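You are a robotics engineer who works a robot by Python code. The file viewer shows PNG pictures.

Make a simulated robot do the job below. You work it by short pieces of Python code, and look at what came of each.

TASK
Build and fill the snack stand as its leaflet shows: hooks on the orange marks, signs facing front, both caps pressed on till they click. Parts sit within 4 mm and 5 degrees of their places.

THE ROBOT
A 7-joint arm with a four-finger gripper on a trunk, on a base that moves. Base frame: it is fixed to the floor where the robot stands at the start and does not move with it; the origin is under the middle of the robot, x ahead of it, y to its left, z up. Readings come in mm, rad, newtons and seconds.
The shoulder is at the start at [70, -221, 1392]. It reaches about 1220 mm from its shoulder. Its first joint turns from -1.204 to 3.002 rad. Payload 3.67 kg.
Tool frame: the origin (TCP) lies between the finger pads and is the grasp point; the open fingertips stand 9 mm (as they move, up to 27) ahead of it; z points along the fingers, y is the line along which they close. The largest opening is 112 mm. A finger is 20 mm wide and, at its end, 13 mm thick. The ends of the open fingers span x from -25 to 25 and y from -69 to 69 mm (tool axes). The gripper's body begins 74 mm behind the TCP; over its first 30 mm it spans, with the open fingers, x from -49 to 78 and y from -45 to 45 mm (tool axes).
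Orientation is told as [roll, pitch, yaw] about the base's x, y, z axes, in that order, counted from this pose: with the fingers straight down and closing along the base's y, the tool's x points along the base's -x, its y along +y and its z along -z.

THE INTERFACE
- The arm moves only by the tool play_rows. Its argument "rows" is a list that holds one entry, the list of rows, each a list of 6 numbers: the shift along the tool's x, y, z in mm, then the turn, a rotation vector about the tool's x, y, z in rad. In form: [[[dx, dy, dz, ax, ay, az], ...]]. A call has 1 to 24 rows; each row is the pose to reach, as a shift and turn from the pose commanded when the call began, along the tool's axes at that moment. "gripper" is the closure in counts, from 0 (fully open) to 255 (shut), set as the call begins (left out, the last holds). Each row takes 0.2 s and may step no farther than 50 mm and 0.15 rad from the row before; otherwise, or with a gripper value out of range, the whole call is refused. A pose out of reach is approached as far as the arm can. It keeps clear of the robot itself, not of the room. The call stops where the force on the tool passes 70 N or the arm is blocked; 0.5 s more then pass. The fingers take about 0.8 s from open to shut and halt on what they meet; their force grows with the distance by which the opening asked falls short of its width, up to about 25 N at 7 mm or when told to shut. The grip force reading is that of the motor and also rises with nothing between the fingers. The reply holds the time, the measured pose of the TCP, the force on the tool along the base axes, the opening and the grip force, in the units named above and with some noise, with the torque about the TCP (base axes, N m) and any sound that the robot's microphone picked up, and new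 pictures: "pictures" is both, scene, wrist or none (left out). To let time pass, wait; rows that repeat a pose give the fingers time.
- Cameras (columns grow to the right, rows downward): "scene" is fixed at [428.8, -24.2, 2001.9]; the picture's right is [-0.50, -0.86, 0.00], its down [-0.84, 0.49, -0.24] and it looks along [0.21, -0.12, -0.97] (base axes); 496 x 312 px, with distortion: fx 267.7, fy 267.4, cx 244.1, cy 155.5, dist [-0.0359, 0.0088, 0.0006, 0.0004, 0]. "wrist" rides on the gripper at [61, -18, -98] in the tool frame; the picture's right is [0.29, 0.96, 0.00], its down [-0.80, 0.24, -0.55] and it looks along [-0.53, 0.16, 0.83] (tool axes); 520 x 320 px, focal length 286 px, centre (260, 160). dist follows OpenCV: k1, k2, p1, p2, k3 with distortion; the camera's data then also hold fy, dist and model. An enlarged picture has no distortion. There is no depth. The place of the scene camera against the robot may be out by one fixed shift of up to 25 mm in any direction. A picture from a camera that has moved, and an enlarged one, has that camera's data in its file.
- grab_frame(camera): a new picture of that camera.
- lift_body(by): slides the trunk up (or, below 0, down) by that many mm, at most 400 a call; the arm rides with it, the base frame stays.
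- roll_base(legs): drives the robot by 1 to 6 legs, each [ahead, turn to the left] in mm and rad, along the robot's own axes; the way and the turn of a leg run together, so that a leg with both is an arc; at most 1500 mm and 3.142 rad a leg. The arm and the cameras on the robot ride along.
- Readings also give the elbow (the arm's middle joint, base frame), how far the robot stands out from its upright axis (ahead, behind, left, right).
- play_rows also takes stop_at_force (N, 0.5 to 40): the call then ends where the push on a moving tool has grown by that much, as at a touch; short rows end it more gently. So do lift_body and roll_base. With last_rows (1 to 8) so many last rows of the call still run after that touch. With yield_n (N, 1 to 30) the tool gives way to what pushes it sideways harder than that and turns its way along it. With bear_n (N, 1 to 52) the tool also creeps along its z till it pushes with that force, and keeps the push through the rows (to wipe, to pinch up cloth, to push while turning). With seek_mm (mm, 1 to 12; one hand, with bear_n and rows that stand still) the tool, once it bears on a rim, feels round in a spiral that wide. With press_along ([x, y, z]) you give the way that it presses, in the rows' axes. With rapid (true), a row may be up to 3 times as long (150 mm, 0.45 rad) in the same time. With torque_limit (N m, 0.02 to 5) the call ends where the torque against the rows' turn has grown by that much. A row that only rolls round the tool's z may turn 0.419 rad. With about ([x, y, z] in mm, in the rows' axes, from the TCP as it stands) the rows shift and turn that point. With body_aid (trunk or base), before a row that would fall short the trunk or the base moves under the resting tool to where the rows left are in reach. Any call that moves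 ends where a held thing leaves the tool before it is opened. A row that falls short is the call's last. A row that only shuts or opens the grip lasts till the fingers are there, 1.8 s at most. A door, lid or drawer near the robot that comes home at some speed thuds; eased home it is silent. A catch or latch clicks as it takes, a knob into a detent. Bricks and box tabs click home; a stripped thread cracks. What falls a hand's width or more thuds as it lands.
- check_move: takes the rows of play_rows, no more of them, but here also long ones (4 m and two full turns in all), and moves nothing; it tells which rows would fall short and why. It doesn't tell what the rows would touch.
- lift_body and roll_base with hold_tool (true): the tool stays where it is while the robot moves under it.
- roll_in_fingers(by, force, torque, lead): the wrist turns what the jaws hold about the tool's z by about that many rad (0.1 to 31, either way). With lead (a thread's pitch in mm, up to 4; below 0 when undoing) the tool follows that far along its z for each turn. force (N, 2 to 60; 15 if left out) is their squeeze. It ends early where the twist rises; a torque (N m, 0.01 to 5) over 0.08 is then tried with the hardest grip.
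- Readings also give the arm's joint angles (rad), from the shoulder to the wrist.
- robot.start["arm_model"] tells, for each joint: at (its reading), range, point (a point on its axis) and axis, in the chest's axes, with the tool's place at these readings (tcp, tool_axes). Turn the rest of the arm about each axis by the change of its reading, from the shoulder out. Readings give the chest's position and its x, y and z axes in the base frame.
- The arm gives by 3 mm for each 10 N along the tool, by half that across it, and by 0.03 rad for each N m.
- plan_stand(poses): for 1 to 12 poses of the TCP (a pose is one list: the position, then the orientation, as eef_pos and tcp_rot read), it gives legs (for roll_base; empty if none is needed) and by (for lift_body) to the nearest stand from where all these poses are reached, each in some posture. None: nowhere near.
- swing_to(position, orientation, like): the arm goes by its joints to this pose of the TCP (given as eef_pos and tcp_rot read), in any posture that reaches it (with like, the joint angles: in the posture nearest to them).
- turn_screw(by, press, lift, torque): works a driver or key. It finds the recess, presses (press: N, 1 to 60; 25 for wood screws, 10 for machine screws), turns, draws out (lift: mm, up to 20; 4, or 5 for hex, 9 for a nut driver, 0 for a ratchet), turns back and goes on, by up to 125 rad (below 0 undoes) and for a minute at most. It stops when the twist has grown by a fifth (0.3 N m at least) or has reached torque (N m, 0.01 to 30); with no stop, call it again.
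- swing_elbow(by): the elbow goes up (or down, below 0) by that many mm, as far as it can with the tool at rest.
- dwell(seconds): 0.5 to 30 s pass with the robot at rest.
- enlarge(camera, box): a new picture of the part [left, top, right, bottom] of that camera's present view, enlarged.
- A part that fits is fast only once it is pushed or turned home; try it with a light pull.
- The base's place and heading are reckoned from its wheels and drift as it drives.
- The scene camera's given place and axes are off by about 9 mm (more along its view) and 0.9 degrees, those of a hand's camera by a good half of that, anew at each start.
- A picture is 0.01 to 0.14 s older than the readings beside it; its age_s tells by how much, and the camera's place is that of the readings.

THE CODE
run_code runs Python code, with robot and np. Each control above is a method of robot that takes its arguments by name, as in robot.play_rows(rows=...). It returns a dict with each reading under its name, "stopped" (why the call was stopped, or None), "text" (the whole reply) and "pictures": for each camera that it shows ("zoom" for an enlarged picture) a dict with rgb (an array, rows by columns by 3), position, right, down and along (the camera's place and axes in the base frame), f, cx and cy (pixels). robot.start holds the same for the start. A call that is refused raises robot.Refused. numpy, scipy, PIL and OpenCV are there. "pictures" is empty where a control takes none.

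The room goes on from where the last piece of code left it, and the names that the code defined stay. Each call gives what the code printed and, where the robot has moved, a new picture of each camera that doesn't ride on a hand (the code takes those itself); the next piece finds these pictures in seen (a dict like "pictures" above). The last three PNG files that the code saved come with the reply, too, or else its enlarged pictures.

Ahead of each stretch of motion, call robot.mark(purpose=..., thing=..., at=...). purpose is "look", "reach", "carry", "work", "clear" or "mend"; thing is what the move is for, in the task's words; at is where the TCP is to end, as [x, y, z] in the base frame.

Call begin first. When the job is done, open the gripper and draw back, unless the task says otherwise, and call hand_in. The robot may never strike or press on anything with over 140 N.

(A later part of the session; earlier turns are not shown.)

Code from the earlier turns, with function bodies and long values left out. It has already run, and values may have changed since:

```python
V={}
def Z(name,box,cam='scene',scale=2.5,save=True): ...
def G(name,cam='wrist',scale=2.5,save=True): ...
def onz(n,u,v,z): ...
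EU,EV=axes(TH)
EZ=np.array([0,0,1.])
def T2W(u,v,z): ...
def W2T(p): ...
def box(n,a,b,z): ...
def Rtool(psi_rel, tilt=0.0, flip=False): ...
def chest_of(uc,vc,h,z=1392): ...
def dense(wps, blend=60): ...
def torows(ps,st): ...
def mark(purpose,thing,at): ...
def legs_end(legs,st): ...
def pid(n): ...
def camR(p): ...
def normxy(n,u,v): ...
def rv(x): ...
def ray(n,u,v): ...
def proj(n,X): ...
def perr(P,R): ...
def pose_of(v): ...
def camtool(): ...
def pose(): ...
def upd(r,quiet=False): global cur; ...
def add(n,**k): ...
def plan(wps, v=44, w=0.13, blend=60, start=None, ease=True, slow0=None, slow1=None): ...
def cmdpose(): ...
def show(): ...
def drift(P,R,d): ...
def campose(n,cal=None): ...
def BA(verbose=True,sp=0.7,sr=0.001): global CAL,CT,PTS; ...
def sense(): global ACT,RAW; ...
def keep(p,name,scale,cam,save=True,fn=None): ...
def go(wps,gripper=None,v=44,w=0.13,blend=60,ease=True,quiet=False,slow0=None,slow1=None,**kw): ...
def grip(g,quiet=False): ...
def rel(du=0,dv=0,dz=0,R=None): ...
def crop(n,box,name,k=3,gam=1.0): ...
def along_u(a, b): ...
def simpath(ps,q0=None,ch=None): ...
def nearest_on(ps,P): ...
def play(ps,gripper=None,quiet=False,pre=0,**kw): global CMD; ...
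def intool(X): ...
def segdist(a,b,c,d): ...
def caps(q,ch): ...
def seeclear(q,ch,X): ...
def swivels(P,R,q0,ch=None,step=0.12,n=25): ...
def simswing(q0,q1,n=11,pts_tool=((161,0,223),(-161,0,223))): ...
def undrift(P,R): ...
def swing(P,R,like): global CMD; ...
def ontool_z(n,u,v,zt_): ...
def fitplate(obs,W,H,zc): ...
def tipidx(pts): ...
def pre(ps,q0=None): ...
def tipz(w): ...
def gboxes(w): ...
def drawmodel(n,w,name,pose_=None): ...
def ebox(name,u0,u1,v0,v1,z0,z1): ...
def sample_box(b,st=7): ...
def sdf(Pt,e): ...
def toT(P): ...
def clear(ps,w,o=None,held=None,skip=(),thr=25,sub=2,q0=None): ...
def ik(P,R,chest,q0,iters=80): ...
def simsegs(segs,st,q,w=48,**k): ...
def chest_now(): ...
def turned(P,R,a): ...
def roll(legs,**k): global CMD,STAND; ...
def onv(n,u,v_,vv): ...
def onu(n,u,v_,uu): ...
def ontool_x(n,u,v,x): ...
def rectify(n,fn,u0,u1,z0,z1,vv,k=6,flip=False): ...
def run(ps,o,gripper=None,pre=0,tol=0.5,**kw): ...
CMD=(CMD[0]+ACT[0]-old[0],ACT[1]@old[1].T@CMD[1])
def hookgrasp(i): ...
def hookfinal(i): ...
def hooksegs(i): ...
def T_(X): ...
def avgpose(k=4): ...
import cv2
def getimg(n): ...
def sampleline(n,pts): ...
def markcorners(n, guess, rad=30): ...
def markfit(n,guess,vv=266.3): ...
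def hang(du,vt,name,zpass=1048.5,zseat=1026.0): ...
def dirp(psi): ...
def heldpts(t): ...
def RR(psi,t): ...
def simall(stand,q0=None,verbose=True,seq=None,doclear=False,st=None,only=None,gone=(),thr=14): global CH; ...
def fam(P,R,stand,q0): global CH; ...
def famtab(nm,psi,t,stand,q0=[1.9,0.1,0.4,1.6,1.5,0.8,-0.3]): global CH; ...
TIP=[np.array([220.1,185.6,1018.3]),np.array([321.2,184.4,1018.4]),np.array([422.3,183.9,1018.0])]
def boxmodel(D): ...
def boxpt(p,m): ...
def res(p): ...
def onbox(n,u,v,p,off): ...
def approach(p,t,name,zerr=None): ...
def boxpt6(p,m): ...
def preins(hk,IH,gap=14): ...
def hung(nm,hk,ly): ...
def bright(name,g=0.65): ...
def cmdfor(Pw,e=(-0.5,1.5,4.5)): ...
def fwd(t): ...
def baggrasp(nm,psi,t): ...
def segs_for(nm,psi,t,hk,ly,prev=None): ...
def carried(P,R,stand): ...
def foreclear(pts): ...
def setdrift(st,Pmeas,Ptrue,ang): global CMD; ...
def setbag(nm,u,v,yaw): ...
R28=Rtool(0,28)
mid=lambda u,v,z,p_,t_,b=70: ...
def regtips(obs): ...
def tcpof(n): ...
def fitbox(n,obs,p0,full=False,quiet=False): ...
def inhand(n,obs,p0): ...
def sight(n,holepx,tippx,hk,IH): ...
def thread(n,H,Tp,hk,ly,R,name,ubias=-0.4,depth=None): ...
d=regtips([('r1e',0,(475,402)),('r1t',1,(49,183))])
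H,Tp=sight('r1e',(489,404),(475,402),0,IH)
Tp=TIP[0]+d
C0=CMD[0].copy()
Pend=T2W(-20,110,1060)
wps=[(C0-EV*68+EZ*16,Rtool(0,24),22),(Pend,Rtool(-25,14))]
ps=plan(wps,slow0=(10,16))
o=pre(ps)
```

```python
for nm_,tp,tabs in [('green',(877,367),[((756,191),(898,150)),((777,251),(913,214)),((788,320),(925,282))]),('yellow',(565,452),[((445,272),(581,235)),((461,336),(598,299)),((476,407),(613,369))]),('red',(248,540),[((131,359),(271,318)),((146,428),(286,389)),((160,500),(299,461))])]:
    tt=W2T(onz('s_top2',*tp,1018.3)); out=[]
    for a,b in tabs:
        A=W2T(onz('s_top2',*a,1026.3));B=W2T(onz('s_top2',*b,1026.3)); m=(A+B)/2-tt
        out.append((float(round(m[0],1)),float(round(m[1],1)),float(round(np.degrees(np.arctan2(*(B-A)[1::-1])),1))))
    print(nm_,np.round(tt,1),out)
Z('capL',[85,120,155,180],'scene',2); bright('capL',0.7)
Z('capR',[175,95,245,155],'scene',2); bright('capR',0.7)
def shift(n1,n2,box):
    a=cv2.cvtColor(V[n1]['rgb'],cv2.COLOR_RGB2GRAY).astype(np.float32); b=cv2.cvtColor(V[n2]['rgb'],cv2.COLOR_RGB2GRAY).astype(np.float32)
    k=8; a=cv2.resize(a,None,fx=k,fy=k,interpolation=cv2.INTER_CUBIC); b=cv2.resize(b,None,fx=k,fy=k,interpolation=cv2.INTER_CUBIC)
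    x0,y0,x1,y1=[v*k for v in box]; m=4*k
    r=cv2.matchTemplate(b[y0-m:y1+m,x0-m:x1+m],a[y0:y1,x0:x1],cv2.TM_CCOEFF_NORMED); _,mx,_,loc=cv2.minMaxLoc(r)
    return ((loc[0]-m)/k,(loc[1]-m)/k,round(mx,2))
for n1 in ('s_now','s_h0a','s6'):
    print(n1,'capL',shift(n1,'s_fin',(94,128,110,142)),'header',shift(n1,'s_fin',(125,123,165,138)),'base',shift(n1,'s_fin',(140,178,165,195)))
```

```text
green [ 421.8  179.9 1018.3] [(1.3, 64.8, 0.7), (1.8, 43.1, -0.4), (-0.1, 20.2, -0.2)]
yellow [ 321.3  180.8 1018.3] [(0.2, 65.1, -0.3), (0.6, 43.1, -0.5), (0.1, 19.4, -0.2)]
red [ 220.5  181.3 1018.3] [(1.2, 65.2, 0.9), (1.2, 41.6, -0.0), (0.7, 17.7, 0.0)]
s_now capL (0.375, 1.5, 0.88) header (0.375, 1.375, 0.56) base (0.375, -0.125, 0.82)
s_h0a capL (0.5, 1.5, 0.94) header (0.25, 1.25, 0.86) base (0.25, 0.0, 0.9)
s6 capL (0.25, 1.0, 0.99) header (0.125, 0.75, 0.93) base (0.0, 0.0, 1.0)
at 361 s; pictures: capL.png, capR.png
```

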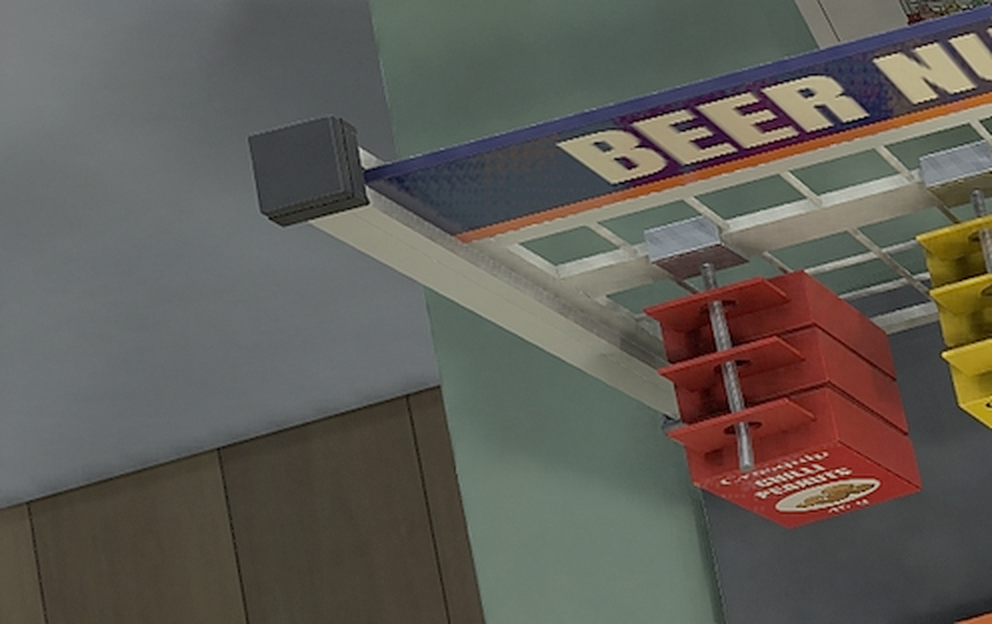

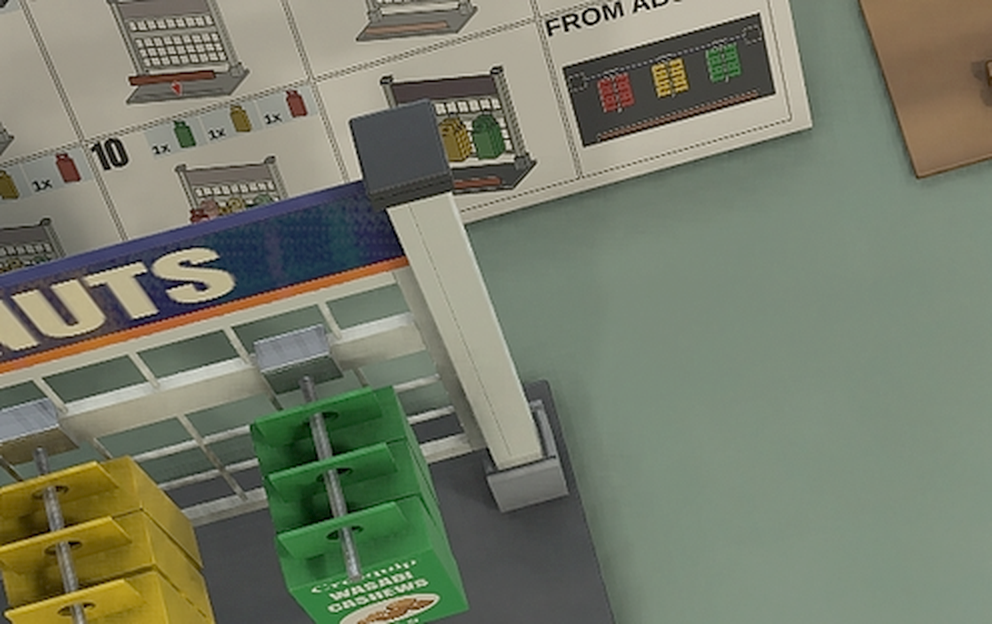

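```python
Z('redz',[128,136,168,174],'scene',2.5); bright('redz',0.75)
Z('yelz',[152,130,192,168],'scene',2.5); bright('yelz',0.75)
```

```text
at 361 s; pictures: redz.png, yelz.png
```

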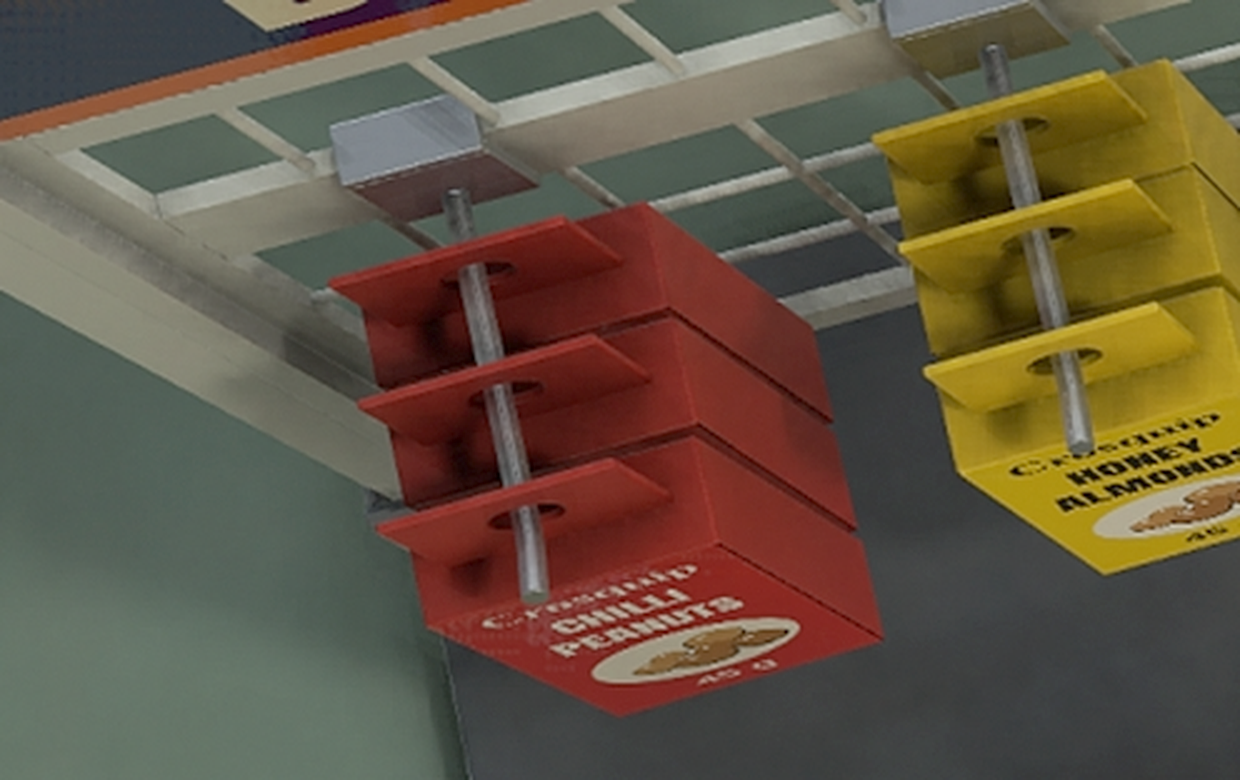

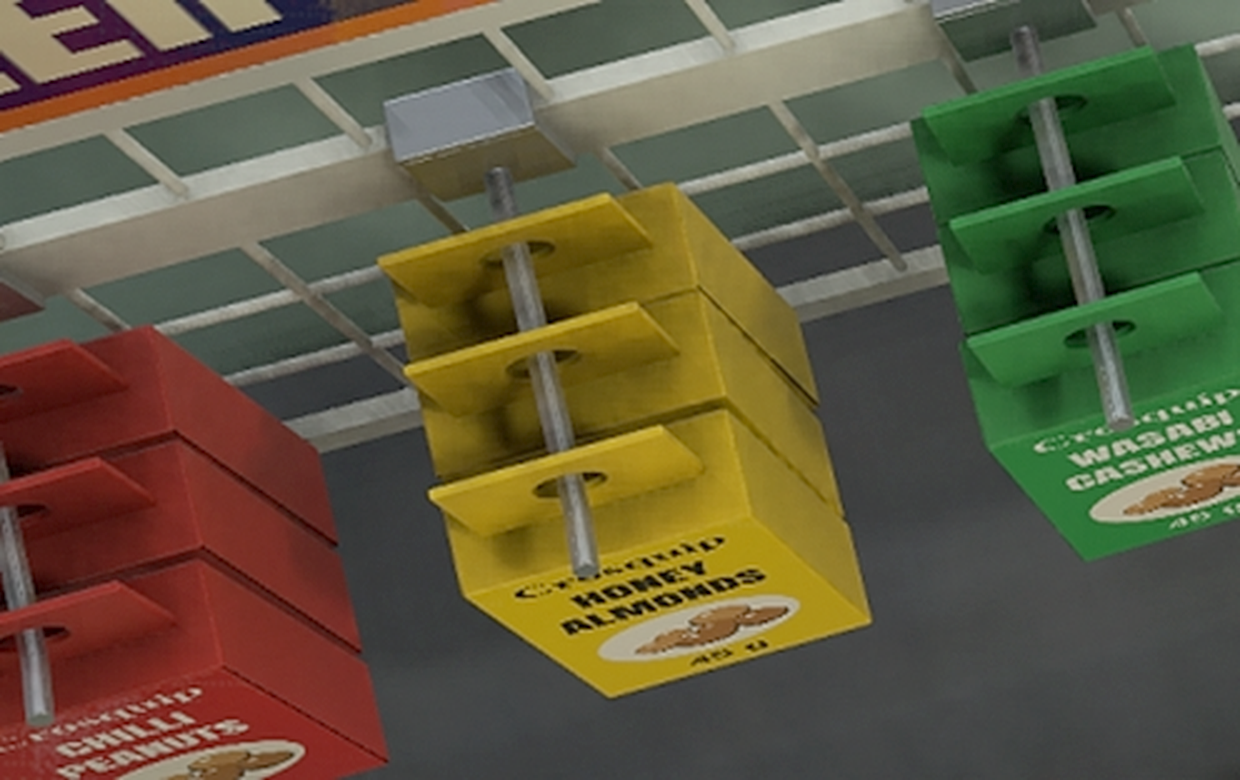

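```python
def mid2(n,a,b,z): return (W2T(onz(n,*a,z))+W2T(onz(n,*b,z)))/2
for n,clip,root,tp,tabs,tops,bot in [('redz',((331,125),(466,92),(342,183),(484,150)),(456,194),(536,598),[((329,283),(567,218)),((360,402),(594,337)),((379,526),(611,460))],[(668,309),(693,424),(719,544)],(883,637)),
                          ('yelz',((385,101),(523,66),(395,163),(536,124)),(498,172),(584,572),[((378,260),(610,196)),((405,369),(637,305)),((429,492),(660,428))],[(699,286),(724,398),(749,517)],(872,622))]:
    c=np.mean([W2T(onz(n,*q_,1036.8)) for q_ in clip],0)
    print(n,'clip centre',np.round(c,1),'root',np.round(c[1]-W2T(onz(n,*root,1014.7))[1],1),'tip',np.round(c[1]-W2T(onz(n,*tp,1018))[1],1),
      'tabs',[float(np.round(c[1]-mid2(n,a,b,1025.3)[1],1)) for a,b in tabs],'box centres',[float(np.round(c[1]-W2T(onz(n,*q_,993.4))[1]-10.65,1)) for q_ in tops],'front bottom',np.round(c[1]-W2T(onz(n,*bot,893.7))[1]-10.65,1))
```

```text
redz clip centre [ 220.8  265.9 1036.8] root 4.5 tip 85.0 tabs [18.8, 42.4, 66.0] box centres [19.1, 42.4, 66.4] front bottom 64.4
yelz clip centre [ 322.3  265.1 1036.8] root 4.4 tip 84.9 tabs [18.8, 40.6, 64.6] box centres [18.5, 41.3, 65.2] front bottom 63.5
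at 361 s; pictures: none, as the robot has not moved
```

Request:
hand_in()

```text
Handed in.
```

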